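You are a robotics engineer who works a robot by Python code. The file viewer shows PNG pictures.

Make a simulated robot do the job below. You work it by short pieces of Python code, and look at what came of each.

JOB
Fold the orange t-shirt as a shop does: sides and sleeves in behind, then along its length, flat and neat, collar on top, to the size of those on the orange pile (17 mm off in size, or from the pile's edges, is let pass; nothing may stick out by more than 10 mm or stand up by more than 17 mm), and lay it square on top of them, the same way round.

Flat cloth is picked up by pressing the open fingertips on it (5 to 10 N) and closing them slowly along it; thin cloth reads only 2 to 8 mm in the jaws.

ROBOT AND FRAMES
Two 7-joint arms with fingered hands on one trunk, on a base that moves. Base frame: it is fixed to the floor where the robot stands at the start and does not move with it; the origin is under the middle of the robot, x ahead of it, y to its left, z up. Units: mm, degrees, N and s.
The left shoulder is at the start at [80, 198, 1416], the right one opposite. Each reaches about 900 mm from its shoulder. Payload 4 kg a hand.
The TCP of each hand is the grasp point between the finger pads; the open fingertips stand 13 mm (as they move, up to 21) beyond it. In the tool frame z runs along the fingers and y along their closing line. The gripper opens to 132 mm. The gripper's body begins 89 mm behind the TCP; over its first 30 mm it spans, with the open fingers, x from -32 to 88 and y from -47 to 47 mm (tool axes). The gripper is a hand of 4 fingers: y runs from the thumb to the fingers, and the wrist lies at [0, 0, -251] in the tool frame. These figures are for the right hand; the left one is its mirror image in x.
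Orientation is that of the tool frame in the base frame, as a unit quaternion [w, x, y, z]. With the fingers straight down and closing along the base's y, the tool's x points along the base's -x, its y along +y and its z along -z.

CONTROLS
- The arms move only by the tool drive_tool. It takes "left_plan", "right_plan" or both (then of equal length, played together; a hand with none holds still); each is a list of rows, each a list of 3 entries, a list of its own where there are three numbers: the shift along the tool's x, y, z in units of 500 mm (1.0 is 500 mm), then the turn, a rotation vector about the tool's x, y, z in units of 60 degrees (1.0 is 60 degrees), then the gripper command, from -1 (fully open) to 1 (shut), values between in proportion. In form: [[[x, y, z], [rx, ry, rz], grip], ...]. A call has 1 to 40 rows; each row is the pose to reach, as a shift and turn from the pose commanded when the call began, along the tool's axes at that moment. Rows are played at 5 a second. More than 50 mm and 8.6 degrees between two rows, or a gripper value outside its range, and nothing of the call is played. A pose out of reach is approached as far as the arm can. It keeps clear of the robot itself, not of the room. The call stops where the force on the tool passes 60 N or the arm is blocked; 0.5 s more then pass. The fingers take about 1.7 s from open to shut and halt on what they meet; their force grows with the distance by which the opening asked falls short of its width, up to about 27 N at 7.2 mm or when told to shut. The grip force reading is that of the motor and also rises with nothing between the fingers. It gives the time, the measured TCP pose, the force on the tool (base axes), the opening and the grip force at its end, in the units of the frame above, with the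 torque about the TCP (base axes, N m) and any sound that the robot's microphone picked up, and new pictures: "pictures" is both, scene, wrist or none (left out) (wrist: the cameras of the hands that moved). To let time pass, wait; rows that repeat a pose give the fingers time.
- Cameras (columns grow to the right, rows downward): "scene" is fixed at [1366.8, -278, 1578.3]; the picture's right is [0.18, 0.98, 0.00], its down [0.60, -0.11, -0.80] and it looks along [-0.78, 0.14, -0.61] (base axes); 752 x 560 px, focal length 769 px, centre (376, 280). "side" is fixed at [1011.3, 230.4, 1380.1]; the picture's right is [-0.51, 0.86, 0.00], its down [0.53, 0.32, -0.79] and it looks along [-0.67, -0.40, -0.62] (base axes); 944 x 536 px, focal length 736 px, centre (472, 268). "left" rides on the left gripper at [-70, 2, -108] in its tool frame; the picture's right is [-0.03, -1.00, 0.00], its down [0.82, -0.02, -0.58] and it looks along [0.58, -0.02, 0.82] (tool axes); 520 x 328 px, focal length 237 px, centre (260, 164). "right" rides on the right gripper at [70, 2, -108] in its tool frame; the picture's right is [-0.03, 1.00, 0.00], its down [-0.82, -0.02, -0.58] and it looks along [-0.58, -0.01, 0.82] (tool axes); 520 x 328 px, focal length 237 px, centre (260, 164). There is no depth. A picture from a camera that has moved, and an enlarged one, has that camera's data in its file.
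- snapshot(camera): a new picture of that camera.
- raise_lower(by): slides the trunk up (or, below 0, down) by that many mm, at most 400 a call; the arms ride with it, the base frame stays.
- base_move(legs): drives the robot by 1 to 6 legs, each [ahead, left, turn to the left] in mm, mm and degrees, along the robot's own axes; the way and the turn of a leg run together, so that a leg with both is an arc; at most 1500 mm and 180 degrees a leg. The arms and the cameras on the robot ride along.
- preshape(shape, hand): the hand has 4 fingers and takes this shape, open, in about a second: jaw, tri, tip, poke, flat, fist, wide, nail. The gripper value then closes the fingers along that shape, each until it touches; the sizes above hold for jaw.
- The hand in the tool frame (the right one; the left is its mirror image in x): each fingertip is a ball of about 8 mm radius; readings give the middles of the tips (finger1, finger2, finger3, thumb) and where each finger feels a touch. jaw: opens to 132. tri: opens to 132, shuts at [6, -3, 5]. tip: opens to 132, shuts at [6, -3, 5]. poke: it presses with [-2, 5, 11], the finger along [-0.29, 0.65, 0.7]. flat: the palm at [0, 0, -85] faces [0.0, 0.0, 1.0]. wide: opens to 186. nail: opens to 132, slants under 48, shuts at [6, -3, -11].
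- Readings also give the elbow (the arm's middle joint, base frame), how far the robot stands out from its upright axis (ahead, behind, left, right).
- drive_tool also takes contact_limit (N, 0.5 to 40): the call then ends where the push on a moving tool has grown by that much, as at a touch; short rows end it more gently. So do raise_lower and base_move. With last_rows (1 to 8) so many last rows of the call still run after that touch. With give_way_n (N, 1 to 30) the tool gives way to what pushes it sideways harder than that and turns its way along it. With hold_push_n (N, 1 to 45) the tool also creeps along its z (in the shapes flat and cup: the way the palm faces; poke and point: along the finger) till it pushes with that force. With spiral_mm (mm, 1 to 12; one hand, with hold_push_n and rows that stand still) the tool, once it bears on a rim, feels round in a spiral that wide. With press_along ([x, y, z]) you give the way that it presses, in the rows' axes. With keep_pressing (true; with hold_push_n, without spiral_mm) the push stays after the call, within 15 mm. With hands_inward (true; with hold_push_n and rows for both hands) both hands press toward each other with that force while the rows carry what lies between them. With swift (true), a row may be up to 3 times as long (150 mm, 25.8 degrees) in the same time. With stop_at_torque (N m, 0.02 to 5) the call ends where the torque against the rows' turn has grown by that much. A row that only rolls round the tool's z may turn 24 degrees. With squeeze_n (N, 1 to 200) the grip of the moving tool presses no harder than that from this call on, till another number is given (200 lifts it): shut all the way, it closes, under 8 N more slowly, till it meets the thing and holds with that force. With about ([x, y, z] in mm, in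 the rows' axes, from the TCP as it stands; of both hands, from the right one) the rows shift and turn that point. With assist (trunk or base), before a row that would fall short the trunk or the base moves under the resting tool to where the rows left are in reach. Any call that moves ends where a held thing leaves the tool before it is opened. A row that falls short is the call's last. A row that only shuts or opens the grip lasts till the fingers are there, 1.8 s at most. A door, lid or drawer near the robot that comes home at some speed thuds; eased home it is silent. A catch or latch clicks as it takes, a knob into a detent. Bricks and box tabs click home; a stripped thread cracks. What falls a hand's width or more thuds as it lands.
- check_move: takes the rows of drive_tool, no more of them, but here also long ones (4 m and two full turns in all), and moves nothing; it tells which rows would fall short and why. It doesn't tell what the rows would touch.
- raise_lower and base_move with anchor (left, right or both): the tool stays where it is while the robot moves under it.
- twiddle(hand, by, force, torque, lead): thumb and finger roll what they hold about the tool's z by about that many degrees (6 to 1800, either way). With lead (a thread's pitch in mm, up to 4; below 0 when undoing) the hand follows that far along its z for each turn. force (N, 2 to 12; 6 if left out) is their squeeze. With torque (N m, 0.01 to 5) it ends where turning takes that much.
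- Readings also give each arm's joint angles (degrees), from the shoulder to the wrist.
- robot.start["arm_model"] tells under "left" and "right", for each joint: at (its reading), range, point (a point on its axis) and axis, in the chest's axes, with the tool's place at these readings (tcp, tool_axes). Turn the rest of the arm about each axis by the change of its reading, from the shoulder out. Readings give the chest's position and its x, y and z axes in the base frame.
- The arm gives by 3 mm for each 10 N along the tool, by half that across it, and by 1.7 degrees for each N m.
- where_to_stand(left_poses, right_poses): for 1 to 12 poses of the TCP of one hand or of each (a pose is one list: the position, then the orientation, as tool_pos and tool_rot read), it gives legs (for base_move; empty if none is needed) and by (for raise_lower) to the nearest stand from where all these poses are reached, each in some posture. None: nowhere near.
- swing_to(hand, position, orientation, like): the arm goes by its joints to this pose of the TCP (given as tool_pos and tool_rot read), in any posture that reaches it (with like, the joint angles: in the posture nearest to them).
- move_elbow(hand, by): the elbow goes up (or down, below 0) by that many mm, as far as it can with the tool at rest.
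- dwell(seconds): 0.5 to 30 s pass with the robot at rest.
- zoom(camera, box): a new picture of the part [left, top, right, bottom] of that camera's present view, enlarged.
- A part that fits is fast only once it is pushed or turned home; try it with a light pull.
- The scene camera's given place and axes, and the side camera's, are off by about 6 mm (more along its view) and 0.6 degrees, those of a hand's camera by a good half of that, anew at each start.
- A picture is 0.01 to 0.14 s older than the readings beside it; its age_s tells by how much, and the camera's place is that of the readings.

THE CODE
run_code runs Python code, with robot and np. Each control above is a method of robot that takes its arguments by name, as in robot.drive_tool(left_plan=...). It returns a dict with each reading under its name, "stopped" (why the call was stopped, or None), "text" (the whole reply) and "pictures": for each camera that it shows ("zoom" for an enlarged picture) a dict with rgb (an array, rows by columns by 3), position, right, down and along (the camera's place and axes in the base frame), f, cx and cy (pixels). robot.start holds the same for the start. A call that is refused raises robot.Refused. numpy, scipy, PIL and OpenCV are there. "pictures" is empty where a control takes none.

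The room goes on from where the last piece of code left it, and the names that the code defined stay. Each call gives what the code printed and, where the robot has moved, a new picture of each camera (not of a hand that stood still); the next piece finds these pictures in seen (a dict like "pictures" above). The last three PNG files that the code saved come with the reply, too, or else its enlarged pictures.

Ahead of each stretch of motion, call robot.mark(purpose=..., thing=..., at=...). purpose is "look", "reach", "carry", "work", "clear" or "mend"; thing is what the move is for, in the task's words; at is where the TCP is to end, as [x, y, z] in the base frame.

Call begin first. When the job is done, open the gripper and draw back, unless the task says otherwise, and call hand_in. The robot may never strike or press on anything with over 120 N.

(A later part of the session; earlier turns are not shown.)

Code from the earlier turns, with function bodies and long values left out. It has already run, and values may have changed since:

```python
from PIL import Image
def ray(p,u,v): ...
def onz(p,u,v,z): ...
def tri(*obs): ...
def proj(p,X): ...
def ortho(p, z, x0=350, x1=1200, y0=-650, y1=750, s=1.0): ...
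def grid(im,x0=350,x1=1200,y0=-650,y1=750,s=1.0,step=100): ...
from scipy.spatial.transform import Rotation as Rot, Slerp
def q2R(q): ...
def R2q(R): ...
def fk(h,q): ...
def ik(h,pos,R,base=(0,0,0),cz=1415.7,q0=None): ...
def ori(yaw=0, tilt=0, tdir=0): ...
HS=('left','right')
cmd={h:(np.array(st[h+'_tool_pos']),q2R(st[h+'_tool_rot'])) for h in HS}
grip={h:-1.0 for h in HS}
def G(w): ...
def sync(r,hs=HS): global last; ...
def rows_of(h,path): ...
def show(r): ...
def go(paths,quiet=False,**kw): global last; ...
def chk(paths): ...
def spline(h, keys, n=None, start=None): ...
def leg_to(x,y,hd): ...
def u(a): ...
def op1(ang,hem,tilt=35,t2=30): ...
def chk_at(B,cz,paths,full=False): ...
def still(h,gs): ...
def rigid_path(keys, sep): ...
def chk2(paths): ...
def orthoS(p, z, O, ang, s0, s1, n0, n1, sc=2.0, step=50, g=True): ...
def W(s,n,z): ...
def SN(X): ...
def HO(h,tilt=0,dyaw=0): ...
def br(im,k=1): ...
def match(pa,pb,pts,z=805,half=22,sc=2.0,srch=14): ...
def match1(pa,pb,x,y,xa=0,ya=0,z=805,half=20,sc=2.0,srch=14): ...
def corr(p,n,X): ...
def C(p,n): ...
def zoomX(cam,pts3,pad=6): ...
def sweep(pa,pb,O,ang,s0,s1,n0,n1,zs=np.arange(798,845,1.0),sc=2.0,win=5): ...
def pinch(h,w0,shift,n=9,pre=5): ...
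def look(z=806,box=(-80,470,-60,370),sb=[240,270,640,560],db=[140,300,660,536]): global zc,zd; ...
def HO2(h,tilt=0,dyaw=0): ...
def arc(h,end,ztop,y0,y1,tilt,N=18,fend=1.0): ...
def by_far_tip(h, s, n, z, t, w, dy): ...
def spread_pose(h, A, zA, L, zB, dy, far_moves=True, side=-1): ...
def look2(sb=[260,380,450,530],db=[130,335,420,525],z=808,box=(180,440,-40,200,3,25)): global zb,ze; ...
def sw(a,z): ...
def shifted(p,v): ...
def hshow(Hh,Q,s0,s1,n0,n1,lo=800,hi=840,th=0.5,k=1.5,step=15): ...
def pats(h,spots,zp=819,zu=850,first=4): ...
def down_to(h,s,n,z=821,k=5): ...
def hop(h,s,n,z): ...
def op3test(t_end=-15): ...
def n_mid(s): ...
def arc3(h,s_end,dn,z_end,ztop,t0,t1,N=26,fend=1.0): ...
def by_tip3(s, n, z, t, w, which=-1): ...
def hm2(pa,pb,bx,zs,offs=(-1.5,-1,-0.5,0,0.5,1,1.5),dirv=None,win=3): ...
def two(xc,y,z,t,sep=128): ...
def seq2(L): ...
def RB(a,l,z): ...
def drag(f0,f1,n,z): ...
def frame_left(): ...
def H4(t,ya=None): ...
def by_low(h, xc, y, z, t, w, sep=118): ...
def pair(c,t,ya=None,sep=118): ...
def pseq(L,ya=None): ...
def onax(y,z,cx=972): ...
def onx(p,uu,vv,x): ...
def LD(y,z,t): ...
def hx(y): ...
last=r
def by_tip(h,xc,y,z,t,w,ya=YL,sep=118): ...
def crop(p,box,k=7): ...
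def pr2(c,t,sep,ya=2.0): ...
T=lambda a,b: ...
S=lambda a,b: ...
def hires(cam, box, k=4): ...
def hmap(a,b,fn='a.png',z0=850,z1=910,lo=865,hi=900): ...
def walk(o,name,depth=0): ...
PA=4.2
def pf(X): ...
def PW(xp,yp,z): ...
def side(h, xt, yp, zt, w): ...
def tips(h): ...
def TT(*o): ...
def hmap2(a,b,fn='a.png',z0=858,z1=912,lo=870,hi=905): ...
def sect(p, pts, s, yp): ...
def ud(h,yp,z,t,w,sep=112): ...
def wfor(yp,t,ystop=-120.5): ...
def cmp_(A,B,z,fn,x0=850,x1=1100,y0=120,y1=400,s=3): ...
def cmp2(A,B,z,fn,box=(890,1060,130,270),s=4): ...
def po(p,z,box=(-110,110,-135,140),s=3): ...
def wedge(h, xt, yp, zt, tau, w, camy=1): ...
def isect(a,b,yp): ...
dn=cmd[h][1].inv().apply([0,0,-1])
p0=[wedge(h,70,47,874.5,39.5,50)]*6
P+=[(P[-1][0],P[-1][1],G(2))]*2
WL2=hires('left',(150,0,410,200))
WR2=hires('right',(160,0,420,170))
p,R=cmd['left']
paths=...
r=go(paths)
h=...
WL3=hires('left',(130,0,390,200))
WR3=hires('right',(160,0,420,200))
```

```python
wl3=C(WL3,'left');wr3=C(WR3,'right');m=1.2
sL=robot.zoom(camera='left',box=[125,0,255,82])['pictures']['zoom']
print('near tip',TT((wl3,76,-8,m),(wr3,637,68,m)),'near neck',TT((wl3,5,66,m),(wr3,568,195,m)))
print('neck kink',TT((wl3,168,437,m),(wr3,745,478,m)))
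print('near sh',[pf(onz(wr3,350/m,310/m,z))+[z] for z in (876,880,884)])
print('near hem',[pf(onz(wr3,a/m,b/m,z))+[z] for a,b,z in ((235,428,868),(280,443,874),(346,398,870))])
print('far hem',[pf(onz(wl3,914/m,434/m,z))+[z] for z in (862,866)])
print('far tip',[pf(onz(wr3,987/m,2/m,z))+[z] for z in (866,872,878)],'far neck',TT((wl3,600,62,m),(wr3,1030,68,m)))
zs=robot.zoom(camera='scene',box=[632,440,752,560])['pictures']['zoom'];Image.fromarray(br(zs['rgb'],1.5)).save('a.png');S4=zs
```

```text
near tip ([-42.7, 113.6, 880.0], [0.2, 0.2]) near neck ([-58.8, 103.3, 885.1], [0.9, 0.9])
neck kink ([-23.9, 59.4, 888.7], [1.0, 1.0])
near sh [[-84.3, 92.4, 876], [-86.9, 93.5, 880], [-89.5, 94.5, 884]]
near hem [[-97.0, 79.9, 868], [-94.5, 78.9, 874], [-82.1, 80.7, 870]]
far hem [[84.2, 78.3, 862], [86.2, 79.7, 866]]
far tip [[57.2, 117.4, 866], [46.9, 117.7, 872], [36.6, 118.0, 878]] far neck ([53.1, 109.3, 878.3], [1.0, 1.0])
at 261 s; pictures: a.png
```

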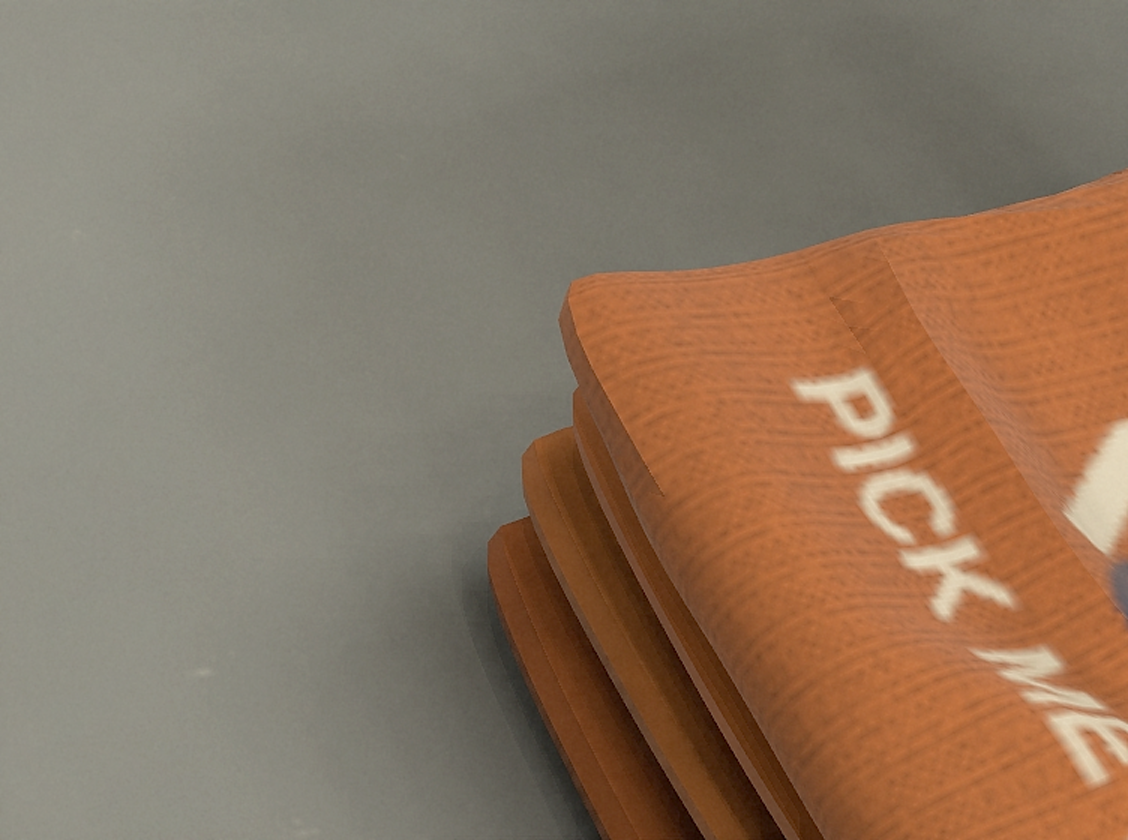

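```python
h='right'
K=[(2,104,878),(4,98,876.5),(11,79,875.5)]
paths={h:spline(h,[(n,*wedge(h,x,52,z,39.5,50)) for n,x,z in K])}
robot.mark(purpose='mend',thing='near side flap of the orange t-shirt',at=[float(v) for v in paths[h][-1][0]])
if chk2(paths):
    r=go(paths);print(tips(h))
    WR4=hires('right',(130,0,390,200));wr4=C(WR4,'right')
    Image.fromarray(br(WR4['rgb'],1.2)).save('a.png')
```

```text
ok
t 264.0 stopped None base [936.5, 722.4, -88.7] chest z 1264.1
  left [1039.0, 304.9, 892.4] [0.258, 0.685, -0.637, -0.241] F [-0.1, 2.5, -0.9] open 7.4 gf 7.5 q [10.0, -21.4, 48.6, 89.8, 162.0, 152.7, 39.7] el [1147.0, 601.0, 975.0]
  right [911.3, 298.6, 900.5] [0.228, 0.643, 0.688, 0.249] F [-1.5, 1.4, 1.3] open 50.4 gf 0.0 q [0.0, -22.6, 57.3, 81.8, 164.4, 146.3, 47.2] el [744.0, 577.0, 992.0]
[[-26.7, 67.2, 918.1], [-27.1, 31.6, 918.4], [-78.2, 32.8, 875.0], [-78.7, 68.5, 875.1]]
at 264 s; pictures: scene, right, side, a.png
```

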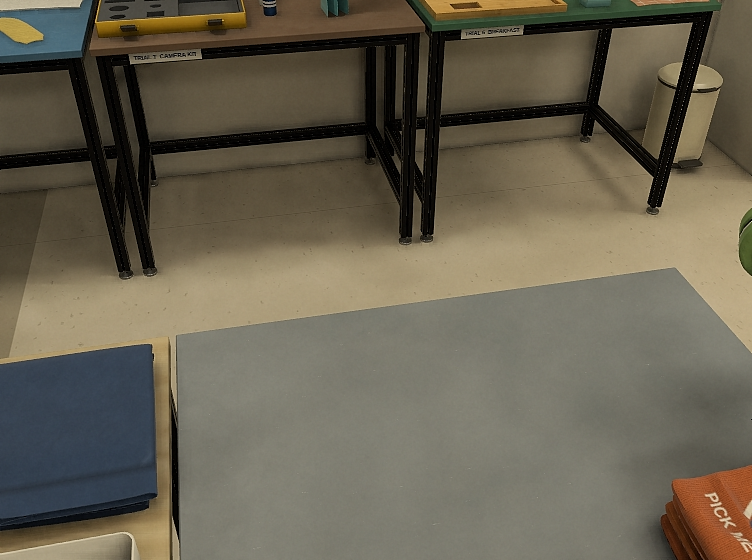

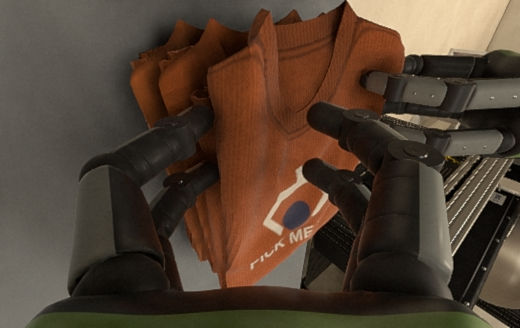

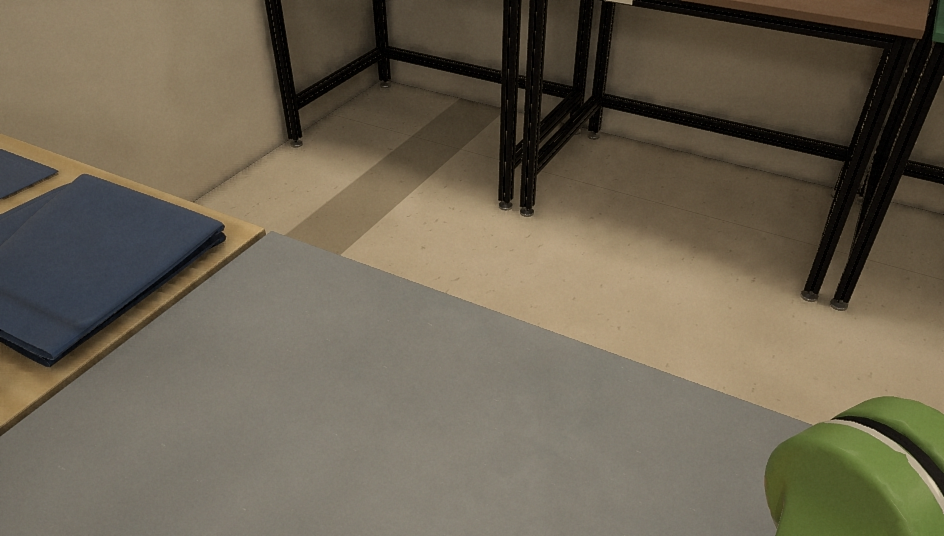

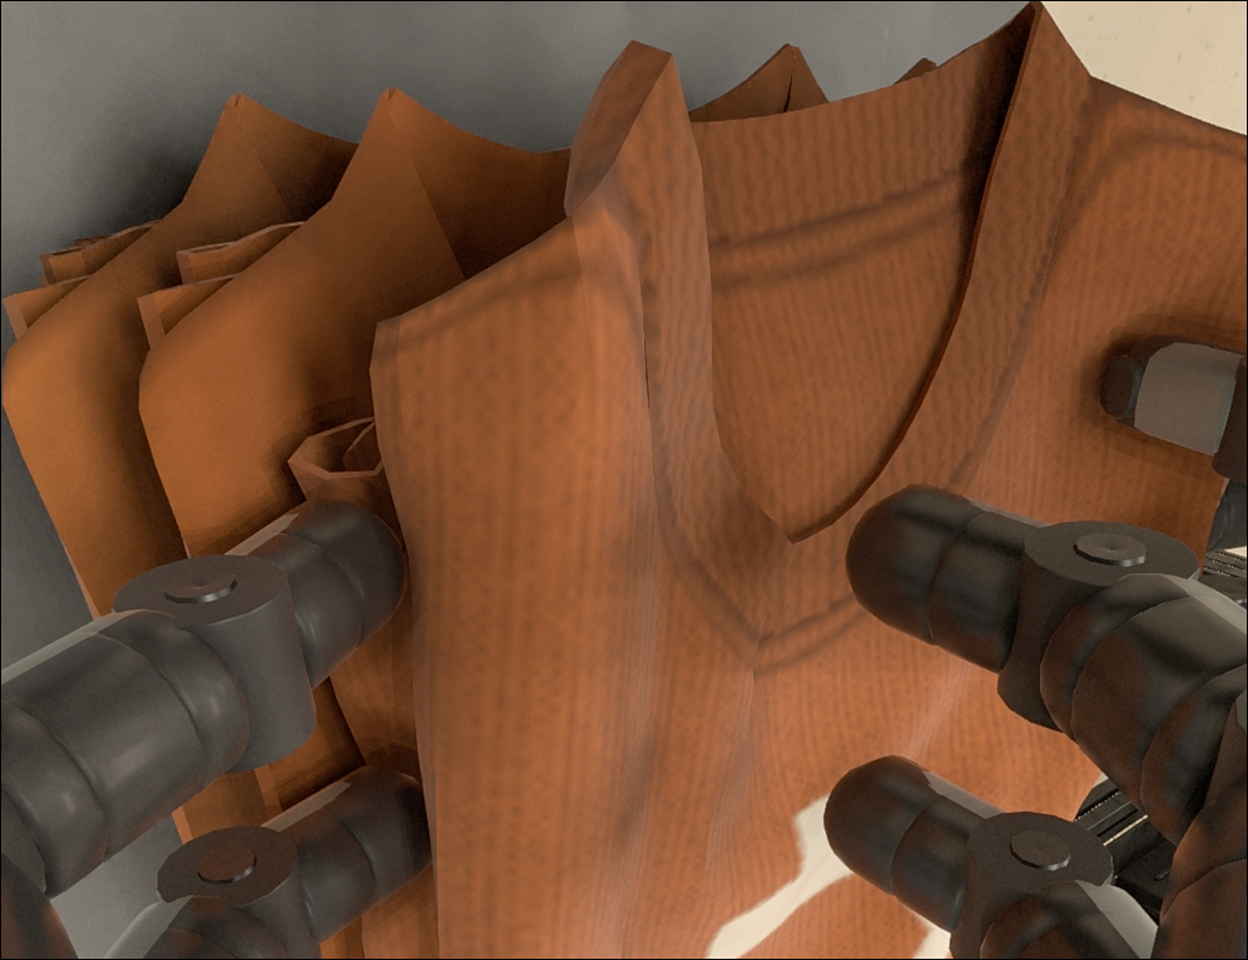

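```python
h='right'
print('near hem',[pf(onz(wr4,290/1.2,461/1.2,z))+[z] for z in (864,868)],'near sh',[pf(onz(wr4,378/1.2,325/1.2,z))+[z] for z in (878,884)])
robot.mark(purpose='mend',thing='near side fold of the orange t-shirt',at=[float(v) for v in wedge(h,79,52,872,39,50)[0]])
dn=cmd[h][1].inv().apply([0,0,-1])
r=go({h:[wedge(h,79,52,875.5,39.2,50)]*6},hold_push_n=13,press_along=[float(v) for v in dn],quiet=True);print(tips(h),r['right_force'],r['stopped'])
P=[wedge(h,x,52,z,t,w) for x,z,t,w in ((78,879,39.3,50),(76,882,39.5,46),(75,885,40,36),(75,886,40,26),(75,886,40,17),(75,886,40,10))]
P+=[(P[-1][0],P[-1][1],G(2))]*2
robot.mark(purpose='mend',thing='upper half of the orange t-shirt',at=[float(v) for v in P[-1][0]])
r=go({h:P},squeeze_n=8);print(tips(h))
WL5=hires('left',(130,0,390,200));WR5=hires('right',(150,0,410,200))
Image.fromarray(br(WL5['rgb'],1.2)).save('a.png');Image.fromarray(br(WR5['rgb'],1.2)).save('b.png')
```

```text
near hem [[-76.2, 78.1, 864], [-77.8, 79.5, 868]] near sh [[-69.6, 94.3, 878], [-72.7, 95.8, 884]]
[[-28.1, 67.7, 912.3], [-28.4, 32.1, 912.9], [-78.3, 32.2, 872.1], [-78.0, 68.8, 871.9]] [-4.3, 2.8, 14.7] None
t 268.2 stopped None base [936.5, 722.4, -88.7] chest z 1264.1
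  left [1038.6, 305.2, 892.2] [0.258, 0.685, -0.637, -0.241] F [0.2, 1.0, -0.3] open 7.4 gf 8.1 q [10.0, -21.4, 48.6, 89.8, 162.1, 152.6, 39.8] el [1147.0, 601.0, 975.0]
  right [900.2, 300.0, 893.3] [0.234, 0.641, 0.687, 0.25] F [-0.4, 1.4, 1.8] open 13.3 gf 7.9 q [2.1, -21.6, 53.5, 84.3, 164.1, 147.6, 44.3] el [742.0, 580.0, 984.0]
[[-58.8, 70.0, 898.3], [-58.0, 34.2, 897.3], [-72.2, 34.0, 886.0], [-72.5, 70.2, 884.4]]
at 268 s; pictures: scene, right, side, a.png, b.png
```

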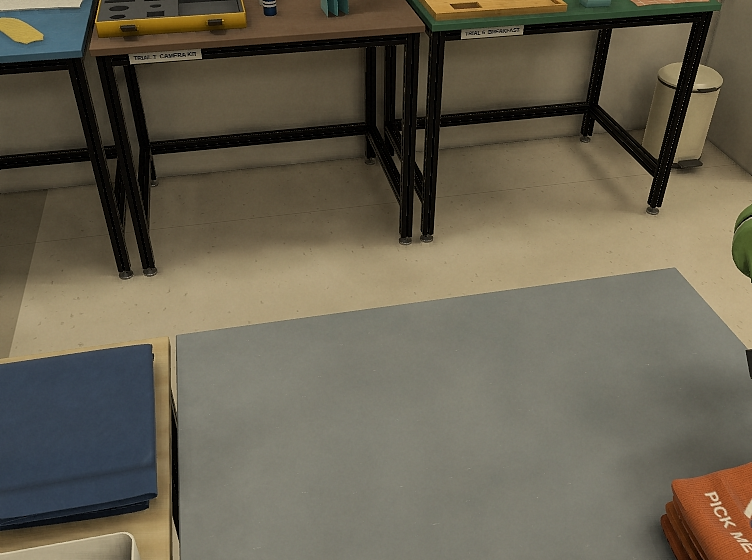

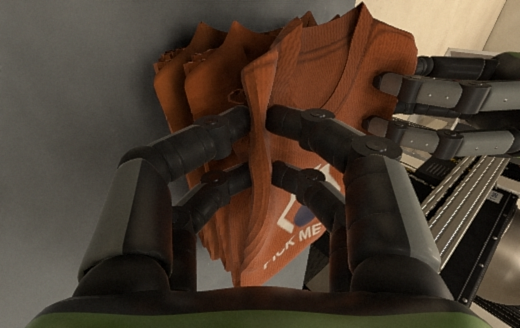

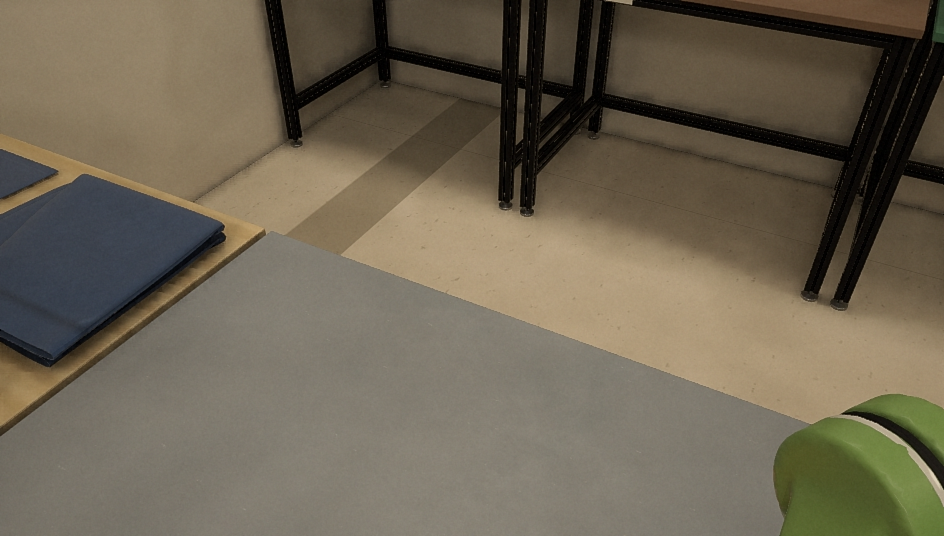

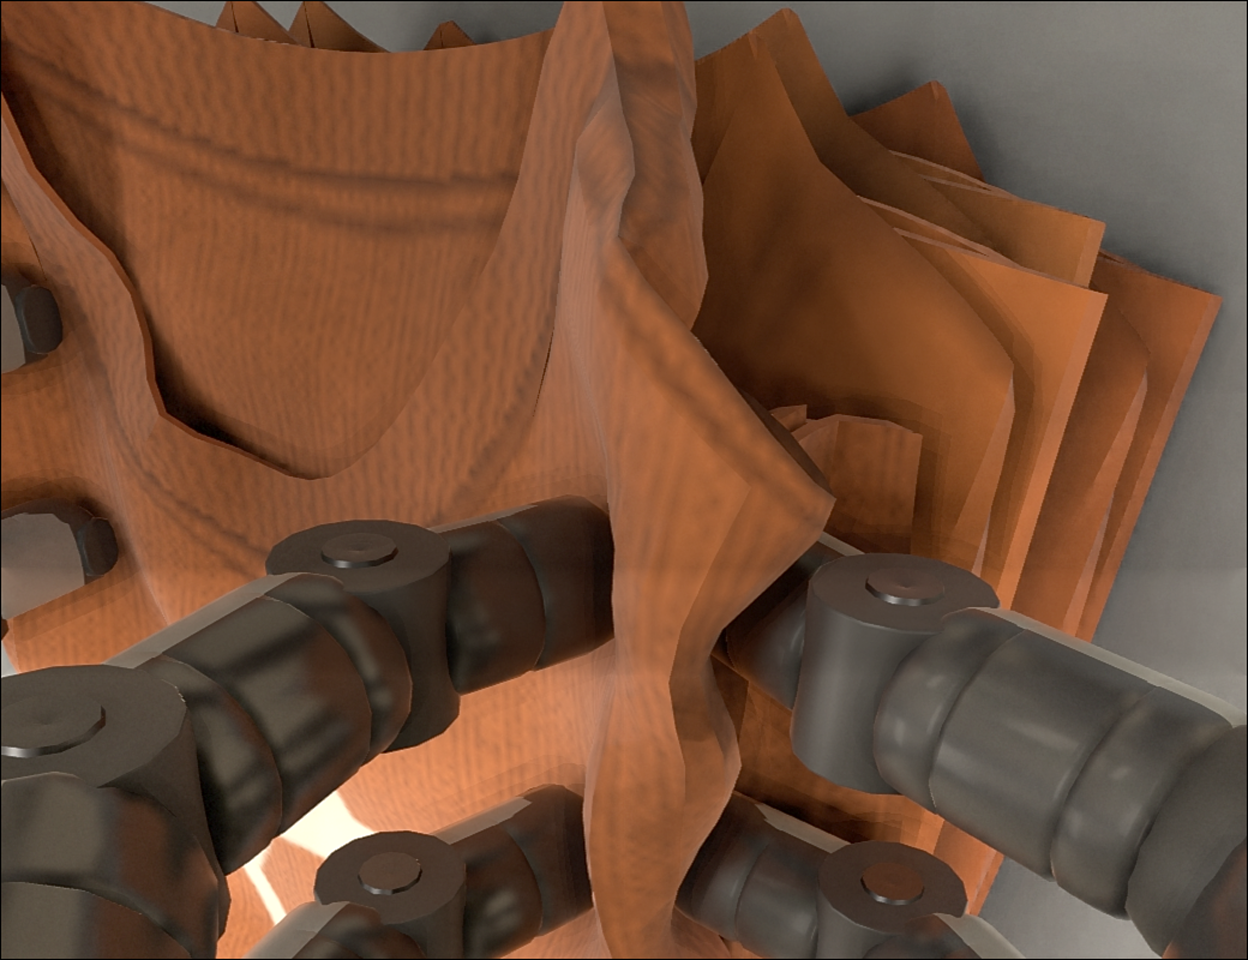

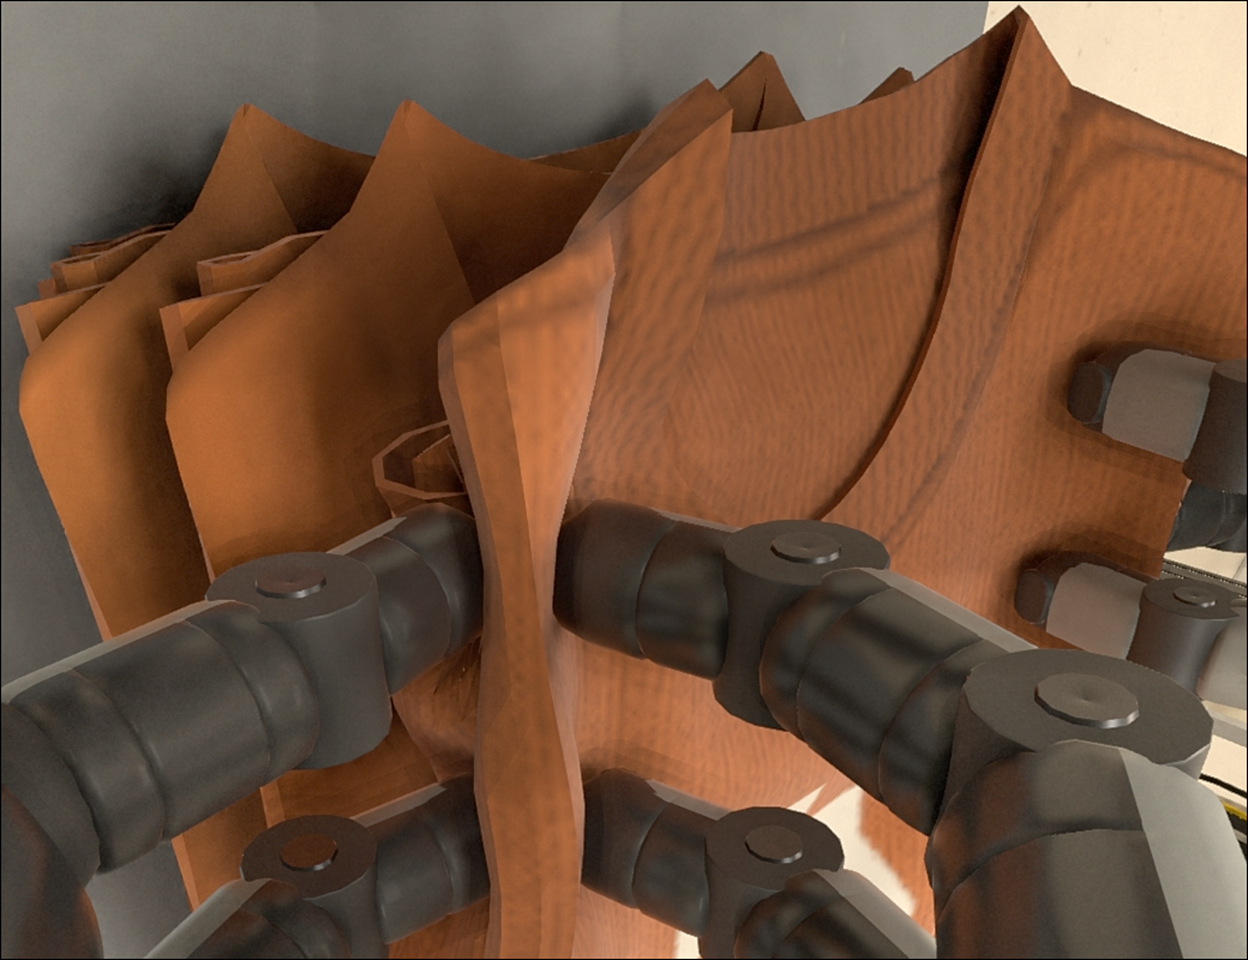

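```python
p,R=cmd['right']
paths={'right':[(p-u(PA)*d,R,grip['right']) for d in (1.5,3.5,5.5,7,7)]}
robot.mark(purpose='mend',thing='upper half of the orange t-shirt',at=[float(v) for v in paths['right'][-1][0]])
r=go(paths)
for h in HS: print(h,tips(h))
WL6=hires('left',(130,0,390,260));WR6=hires('right',(150,0,410,260))
Image.fromarray(br(WL6['rgb'],1.0)).save('a.png');Image.fromarray(br(WR6['rgb'],1.0)).save('b.png')
```

```text
t 269.5 stopped None base [936.5, 722.3, -88.7] chest z 1264.1
  left [1038.5, 305.2, 892.2] [0.258, 0.685, -0.637, -0.241] F [-0.9, 0.6, -0.9] open 7.4 gf 7.9 q [9.9, -21.4, 48.6, 89.8, 162.1, 152.6, 39.8] el [1147.0, 601.0, 975.0]
  right [893.5, 299.4, 893.2] [0.234, 0.64, 0.688, 0.25] F [0.0, 0.0, 1.7] open 8.8 gf 8.4 q [3.2, -21.8, 54.1, 83.6, 163.2, 148.8, 42.3] el [741.0, 580.0, 986.0]
left [[62.8, 65.3, 896.3], [60.1, 30.1, 895.2], [75.8, 28.8, 882.6], [75.7, 65.1, 882.9]]
right [[-64.9, 69.7, 897.2], [-63.3, 34.2, 895.8], [-77.7, 34.0, 885.8], [-78.6, 69.6, 883.7]]
at 270 s; pictures: scene, right, side, a.png, b.png
```

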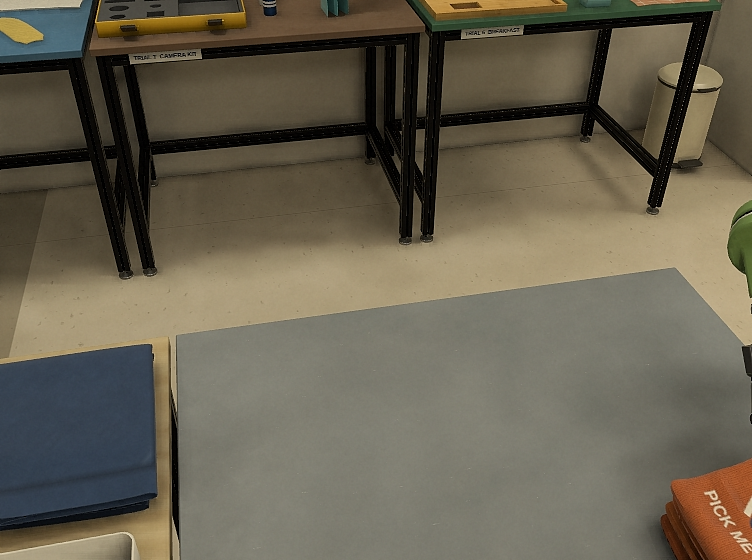

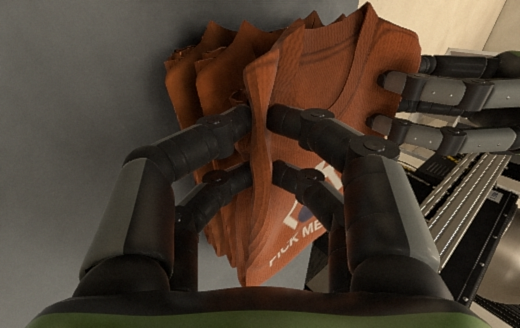

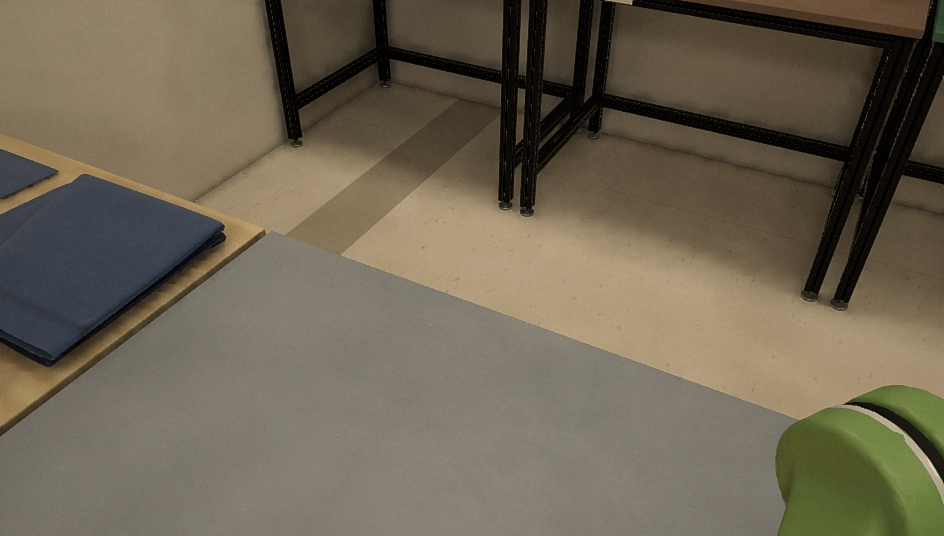

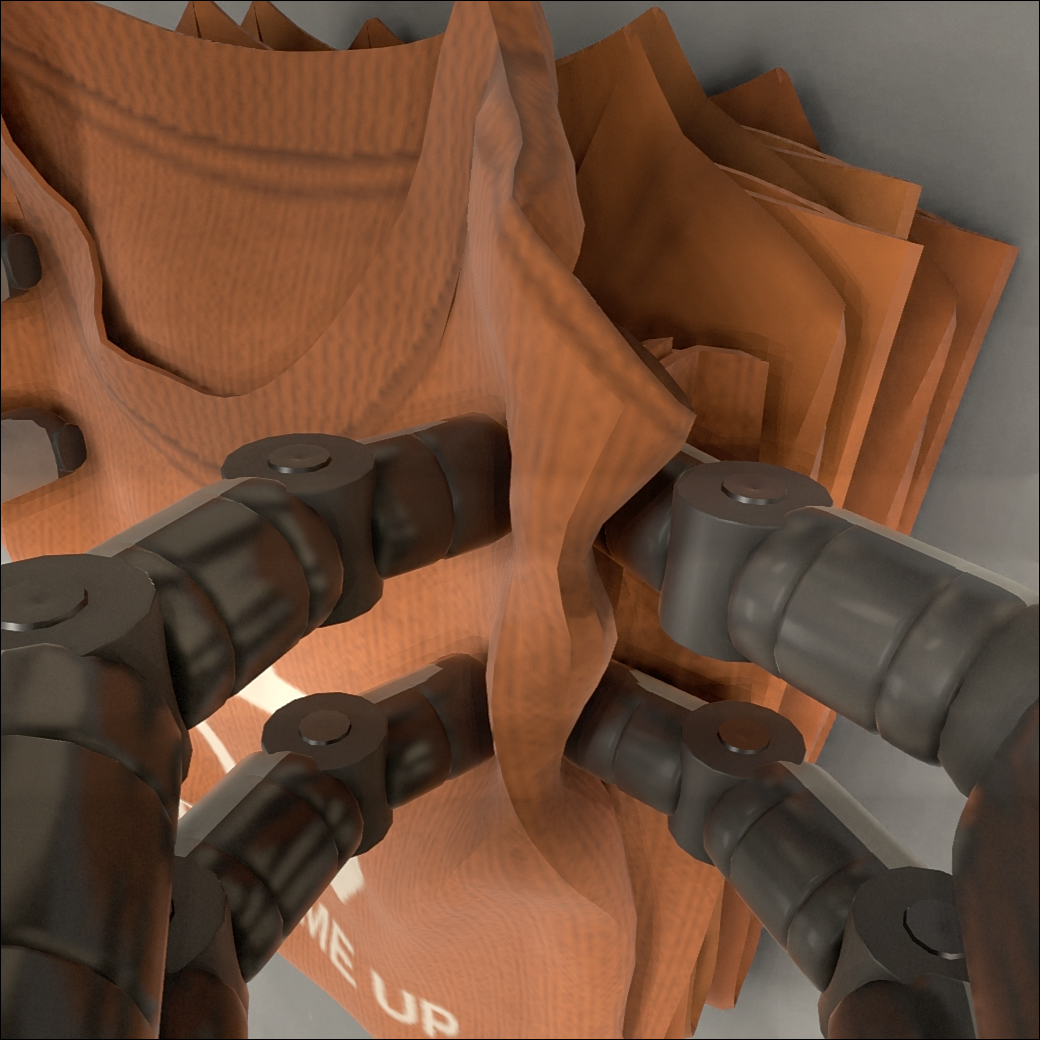

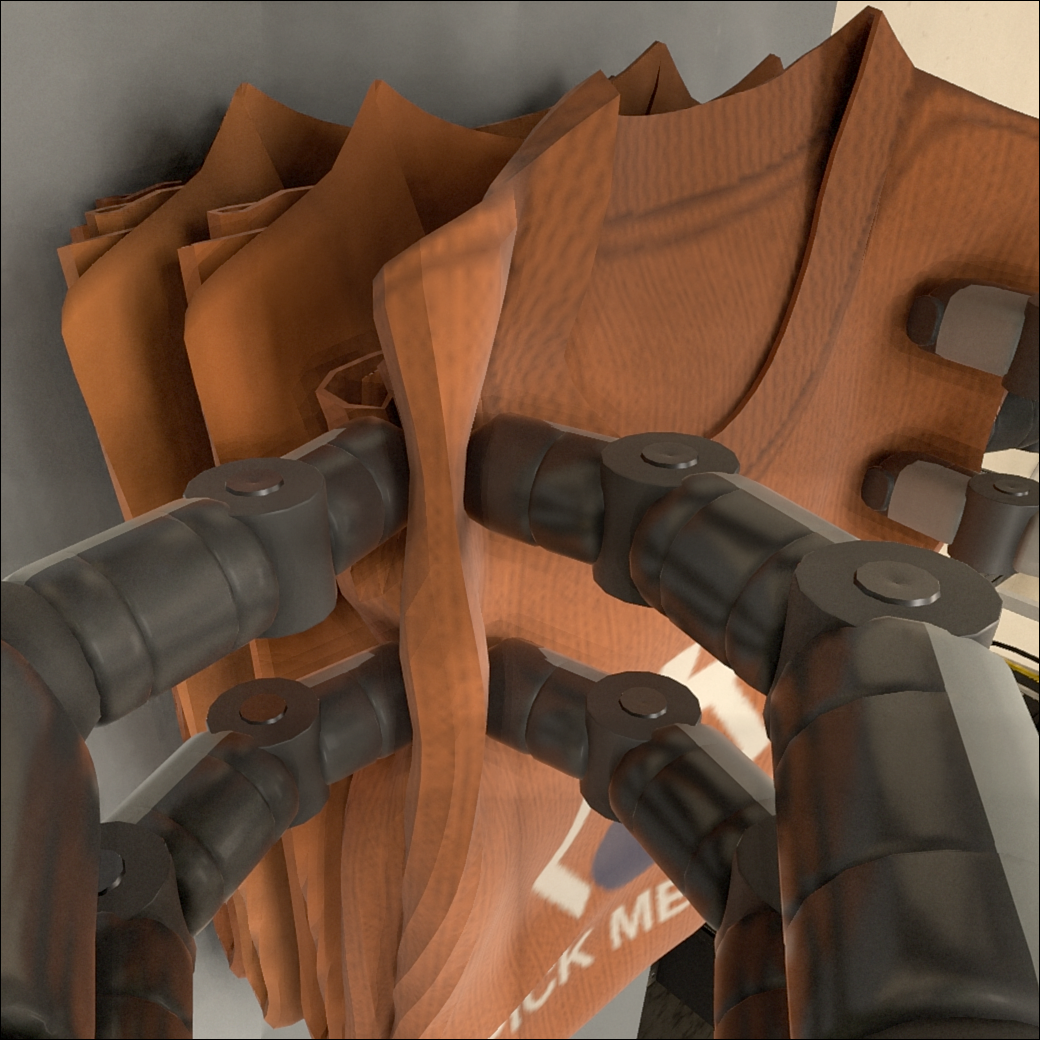

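```python
sync(last)
yp={'left':47,'right':52};x0={'left':76,'right':78.5}
paths={h:[wedge(h,x0[h]+dx,yp[h],z,40,w) for dx,z,w in ((3,884.5,10),(10,885,18),(19,885,28),(28,886,38),(37,888,48),(42,892,54))] for h in HS}
robot.mark(purpose='clear',thing='upper half of the orange t-shirt',at=[float(v) for v in paths['left'][-1][0]])
r=go(paths,squeeze_n=200)
for h in HS: print(h,tips(h))
WL7=hires('left',(110,0,370,260));WR7=hires('right',(160,0,420,260))
Image.fromarray(br(WL7['rgb'],1.0)).save('a.png');Image.fromarray(br(WR7['rgb'],1.0)).save('b.png')
```

```text
t 271.2 stopped None base [936.5, 722.4, -88.7] chest z 1264.1
  left [1062.5, 306.8, 918.3] [0.252, 0.688, -0.639, -0.233] F [0.3, 1.0, -1.2] open 52.6 gf 0.0 q [13.3, -25.2, 60.1, 84.1, 151.4, 164.3, 27.7] el [1152.0, 596.0, 995.0]
  right [870.4, 297.8, 918.3] [0.231, 0.641, 0.687, 0.253] F [-1.6, 0.8, 2.1] open 52.0 gf 0.0 q [7.0, -23.7, 62.4, 78.9, 155.1, 159.7, 32.0] el [737.0, 572.0, 1002.0]
left [[66.4, 64.6, 936.4], [65.4, 30.0, 936.5], [118.4, 28.0, 893.0], [118.4, 64.6, 892.1]]
right [[-65.9, 70.1, 936.4], [-67.5, 33.9, 936.6], [-119.0, 33.7, 891.7], [-120.5, 71.7, 892.0]]
at 271 s; pictures: scene, right, left, side, a.png, b.png
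```

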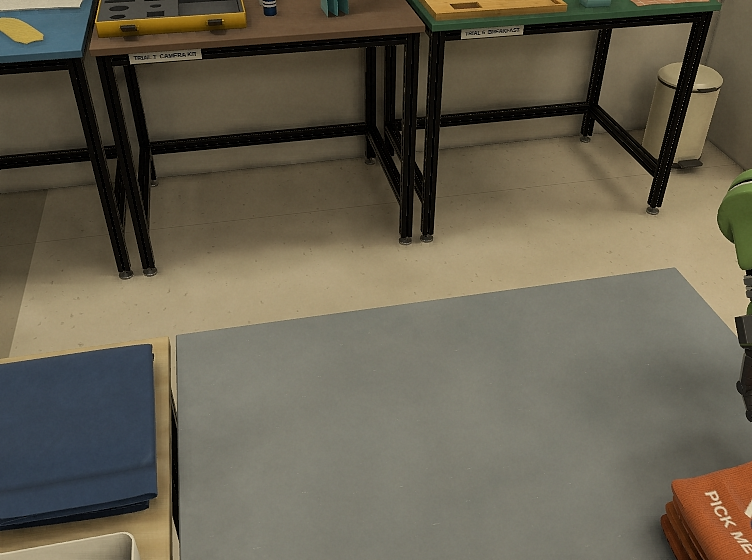

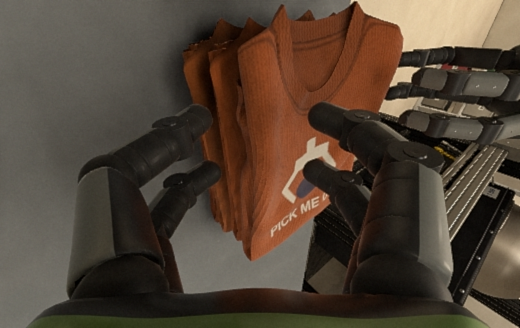

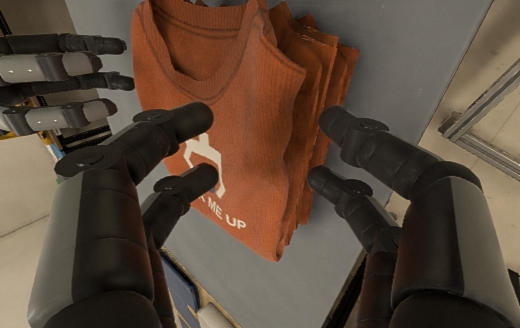

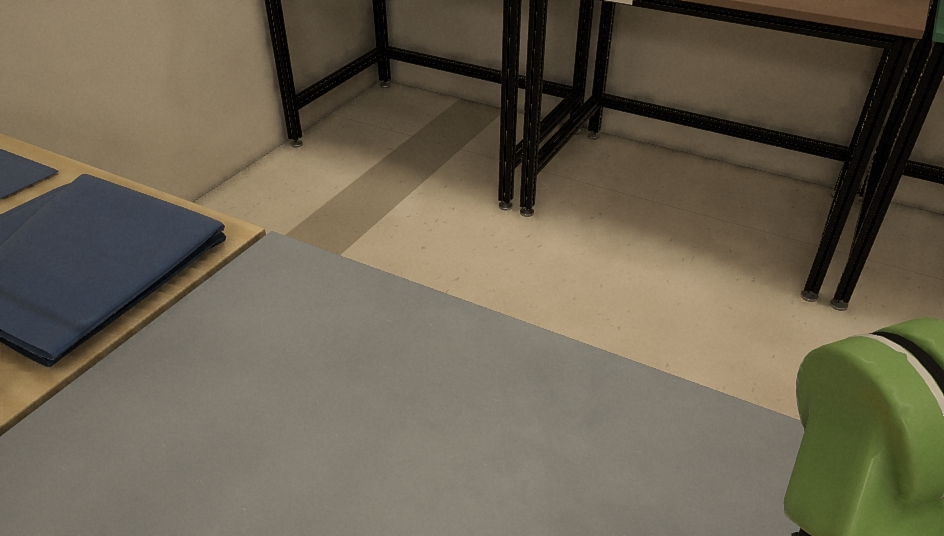

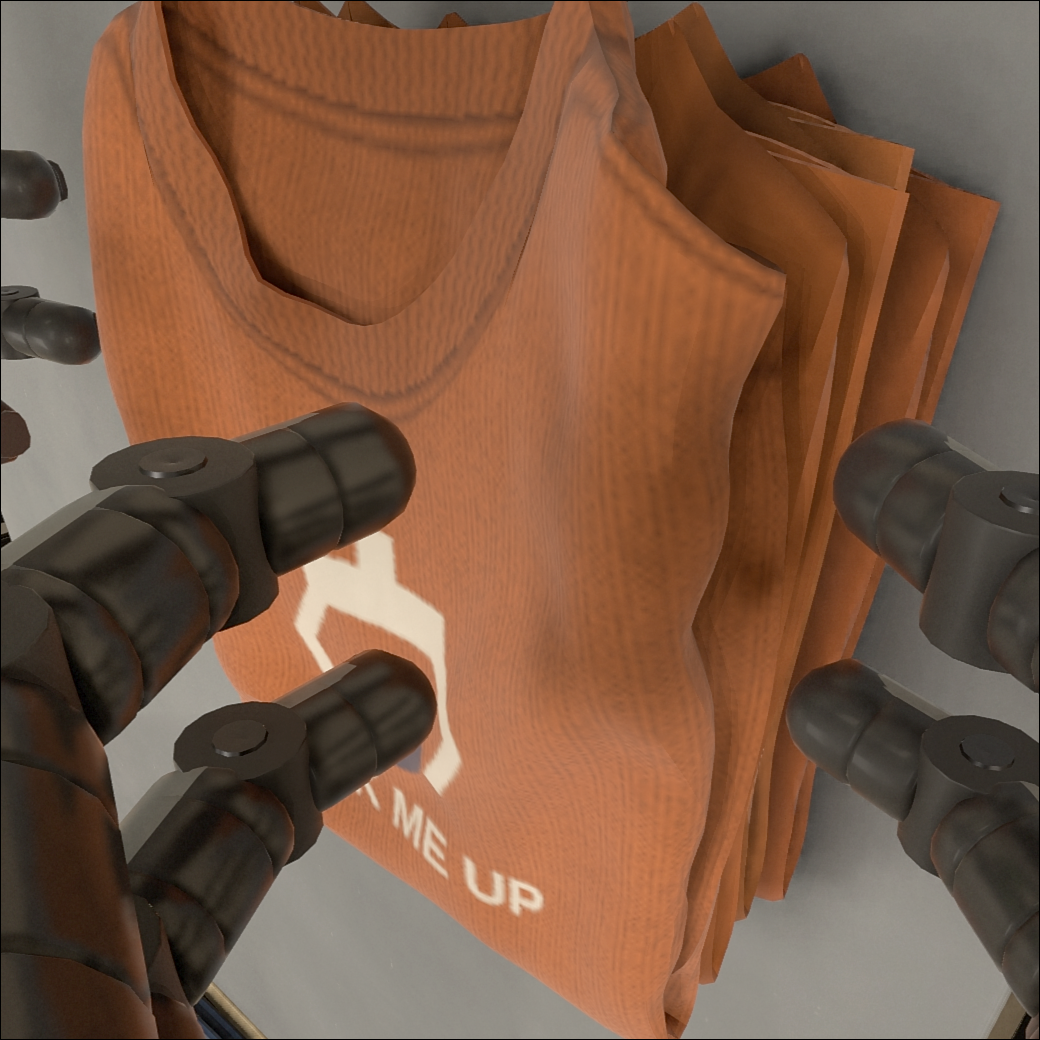

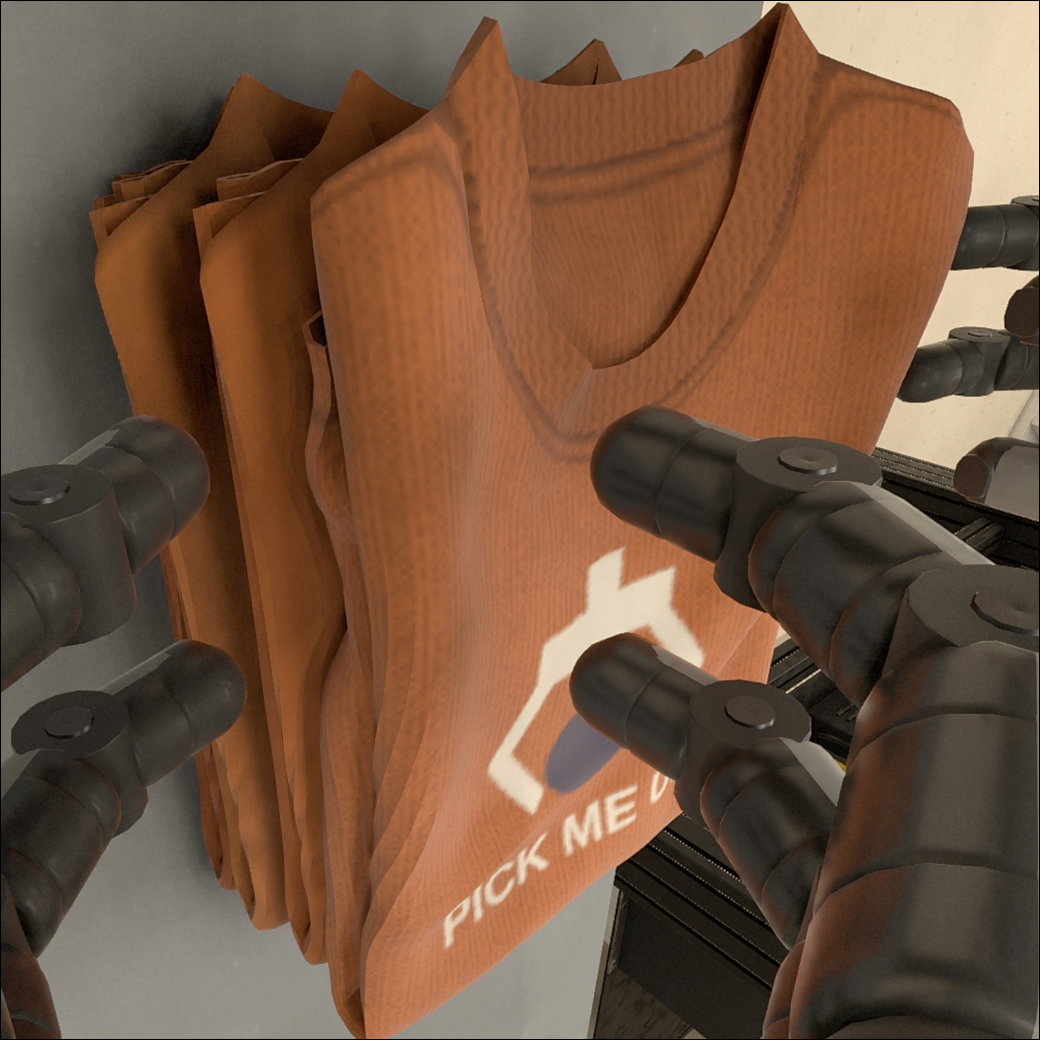

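```python
robot.mark(purpose='mend',thing='side folds of the orange t-shirt',at=[float(v) for v in pair(PW(0,6,975),3,PA,215)['left'][0]])
r=robot.raise_lower(by=1325-last['chest position'][2]);sync(r)
V=pair(PW(0,6,975),3,PA,215)
paths={h:spline(h,[(11,V[h][0]*0.65+cmd[h][0]*0.35,Slerp([0,1],Rot.concatenate([cmd[h][1],V[h][1]]))(0.65),G(70)),(17,*V[h],G(128))]) for h in HS}
if chk2(paths):
    r=go(paths)
    HL4=hires('left',(125,76,395,262));HR4=hires('right',(125,76,395,262))
    Image.fromarray(br(HL4['rgb'],1.25)).save('b.png');Image.fromarray(br(HR4['rgb'],1.25)).save('c.png')
    S5=robot.zoom(camera='scene',box=[632,440,752,560])['pictures']['zoom']
    Image.fromarray(br(S5['rgb'],1.5)).save('a.png')
```

```text
ok
t 276.5 stopped None base [936.5, 722.4, -88.7] chest z 1319.7
  left [1077.5, 267.0, 975.1] [0.004, -0.037, 0.999, -0.023] F [-0.7, 0.6, 0.2] open 120.2 gf 0.1 q [-11.2, -31.2, 95.1, 50.2, 120.7, 145.6, -44.8] el [1124.0, 569.0, 1135.0]
  right [863.6, 250.4, 975.5] [0.001, -0.038, 0.999, -0.03] F [-3.1, 0.4, 0.5] open 120.8 gf 0.0 q [-16.4, -25.2, 91.6, 48.1, 121.9, 144.3, -44.0] el [773.0, 546.0, 1134.0]
at 277 s; pictures: scene, right, left, side, b.png, c.png, a.png
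```

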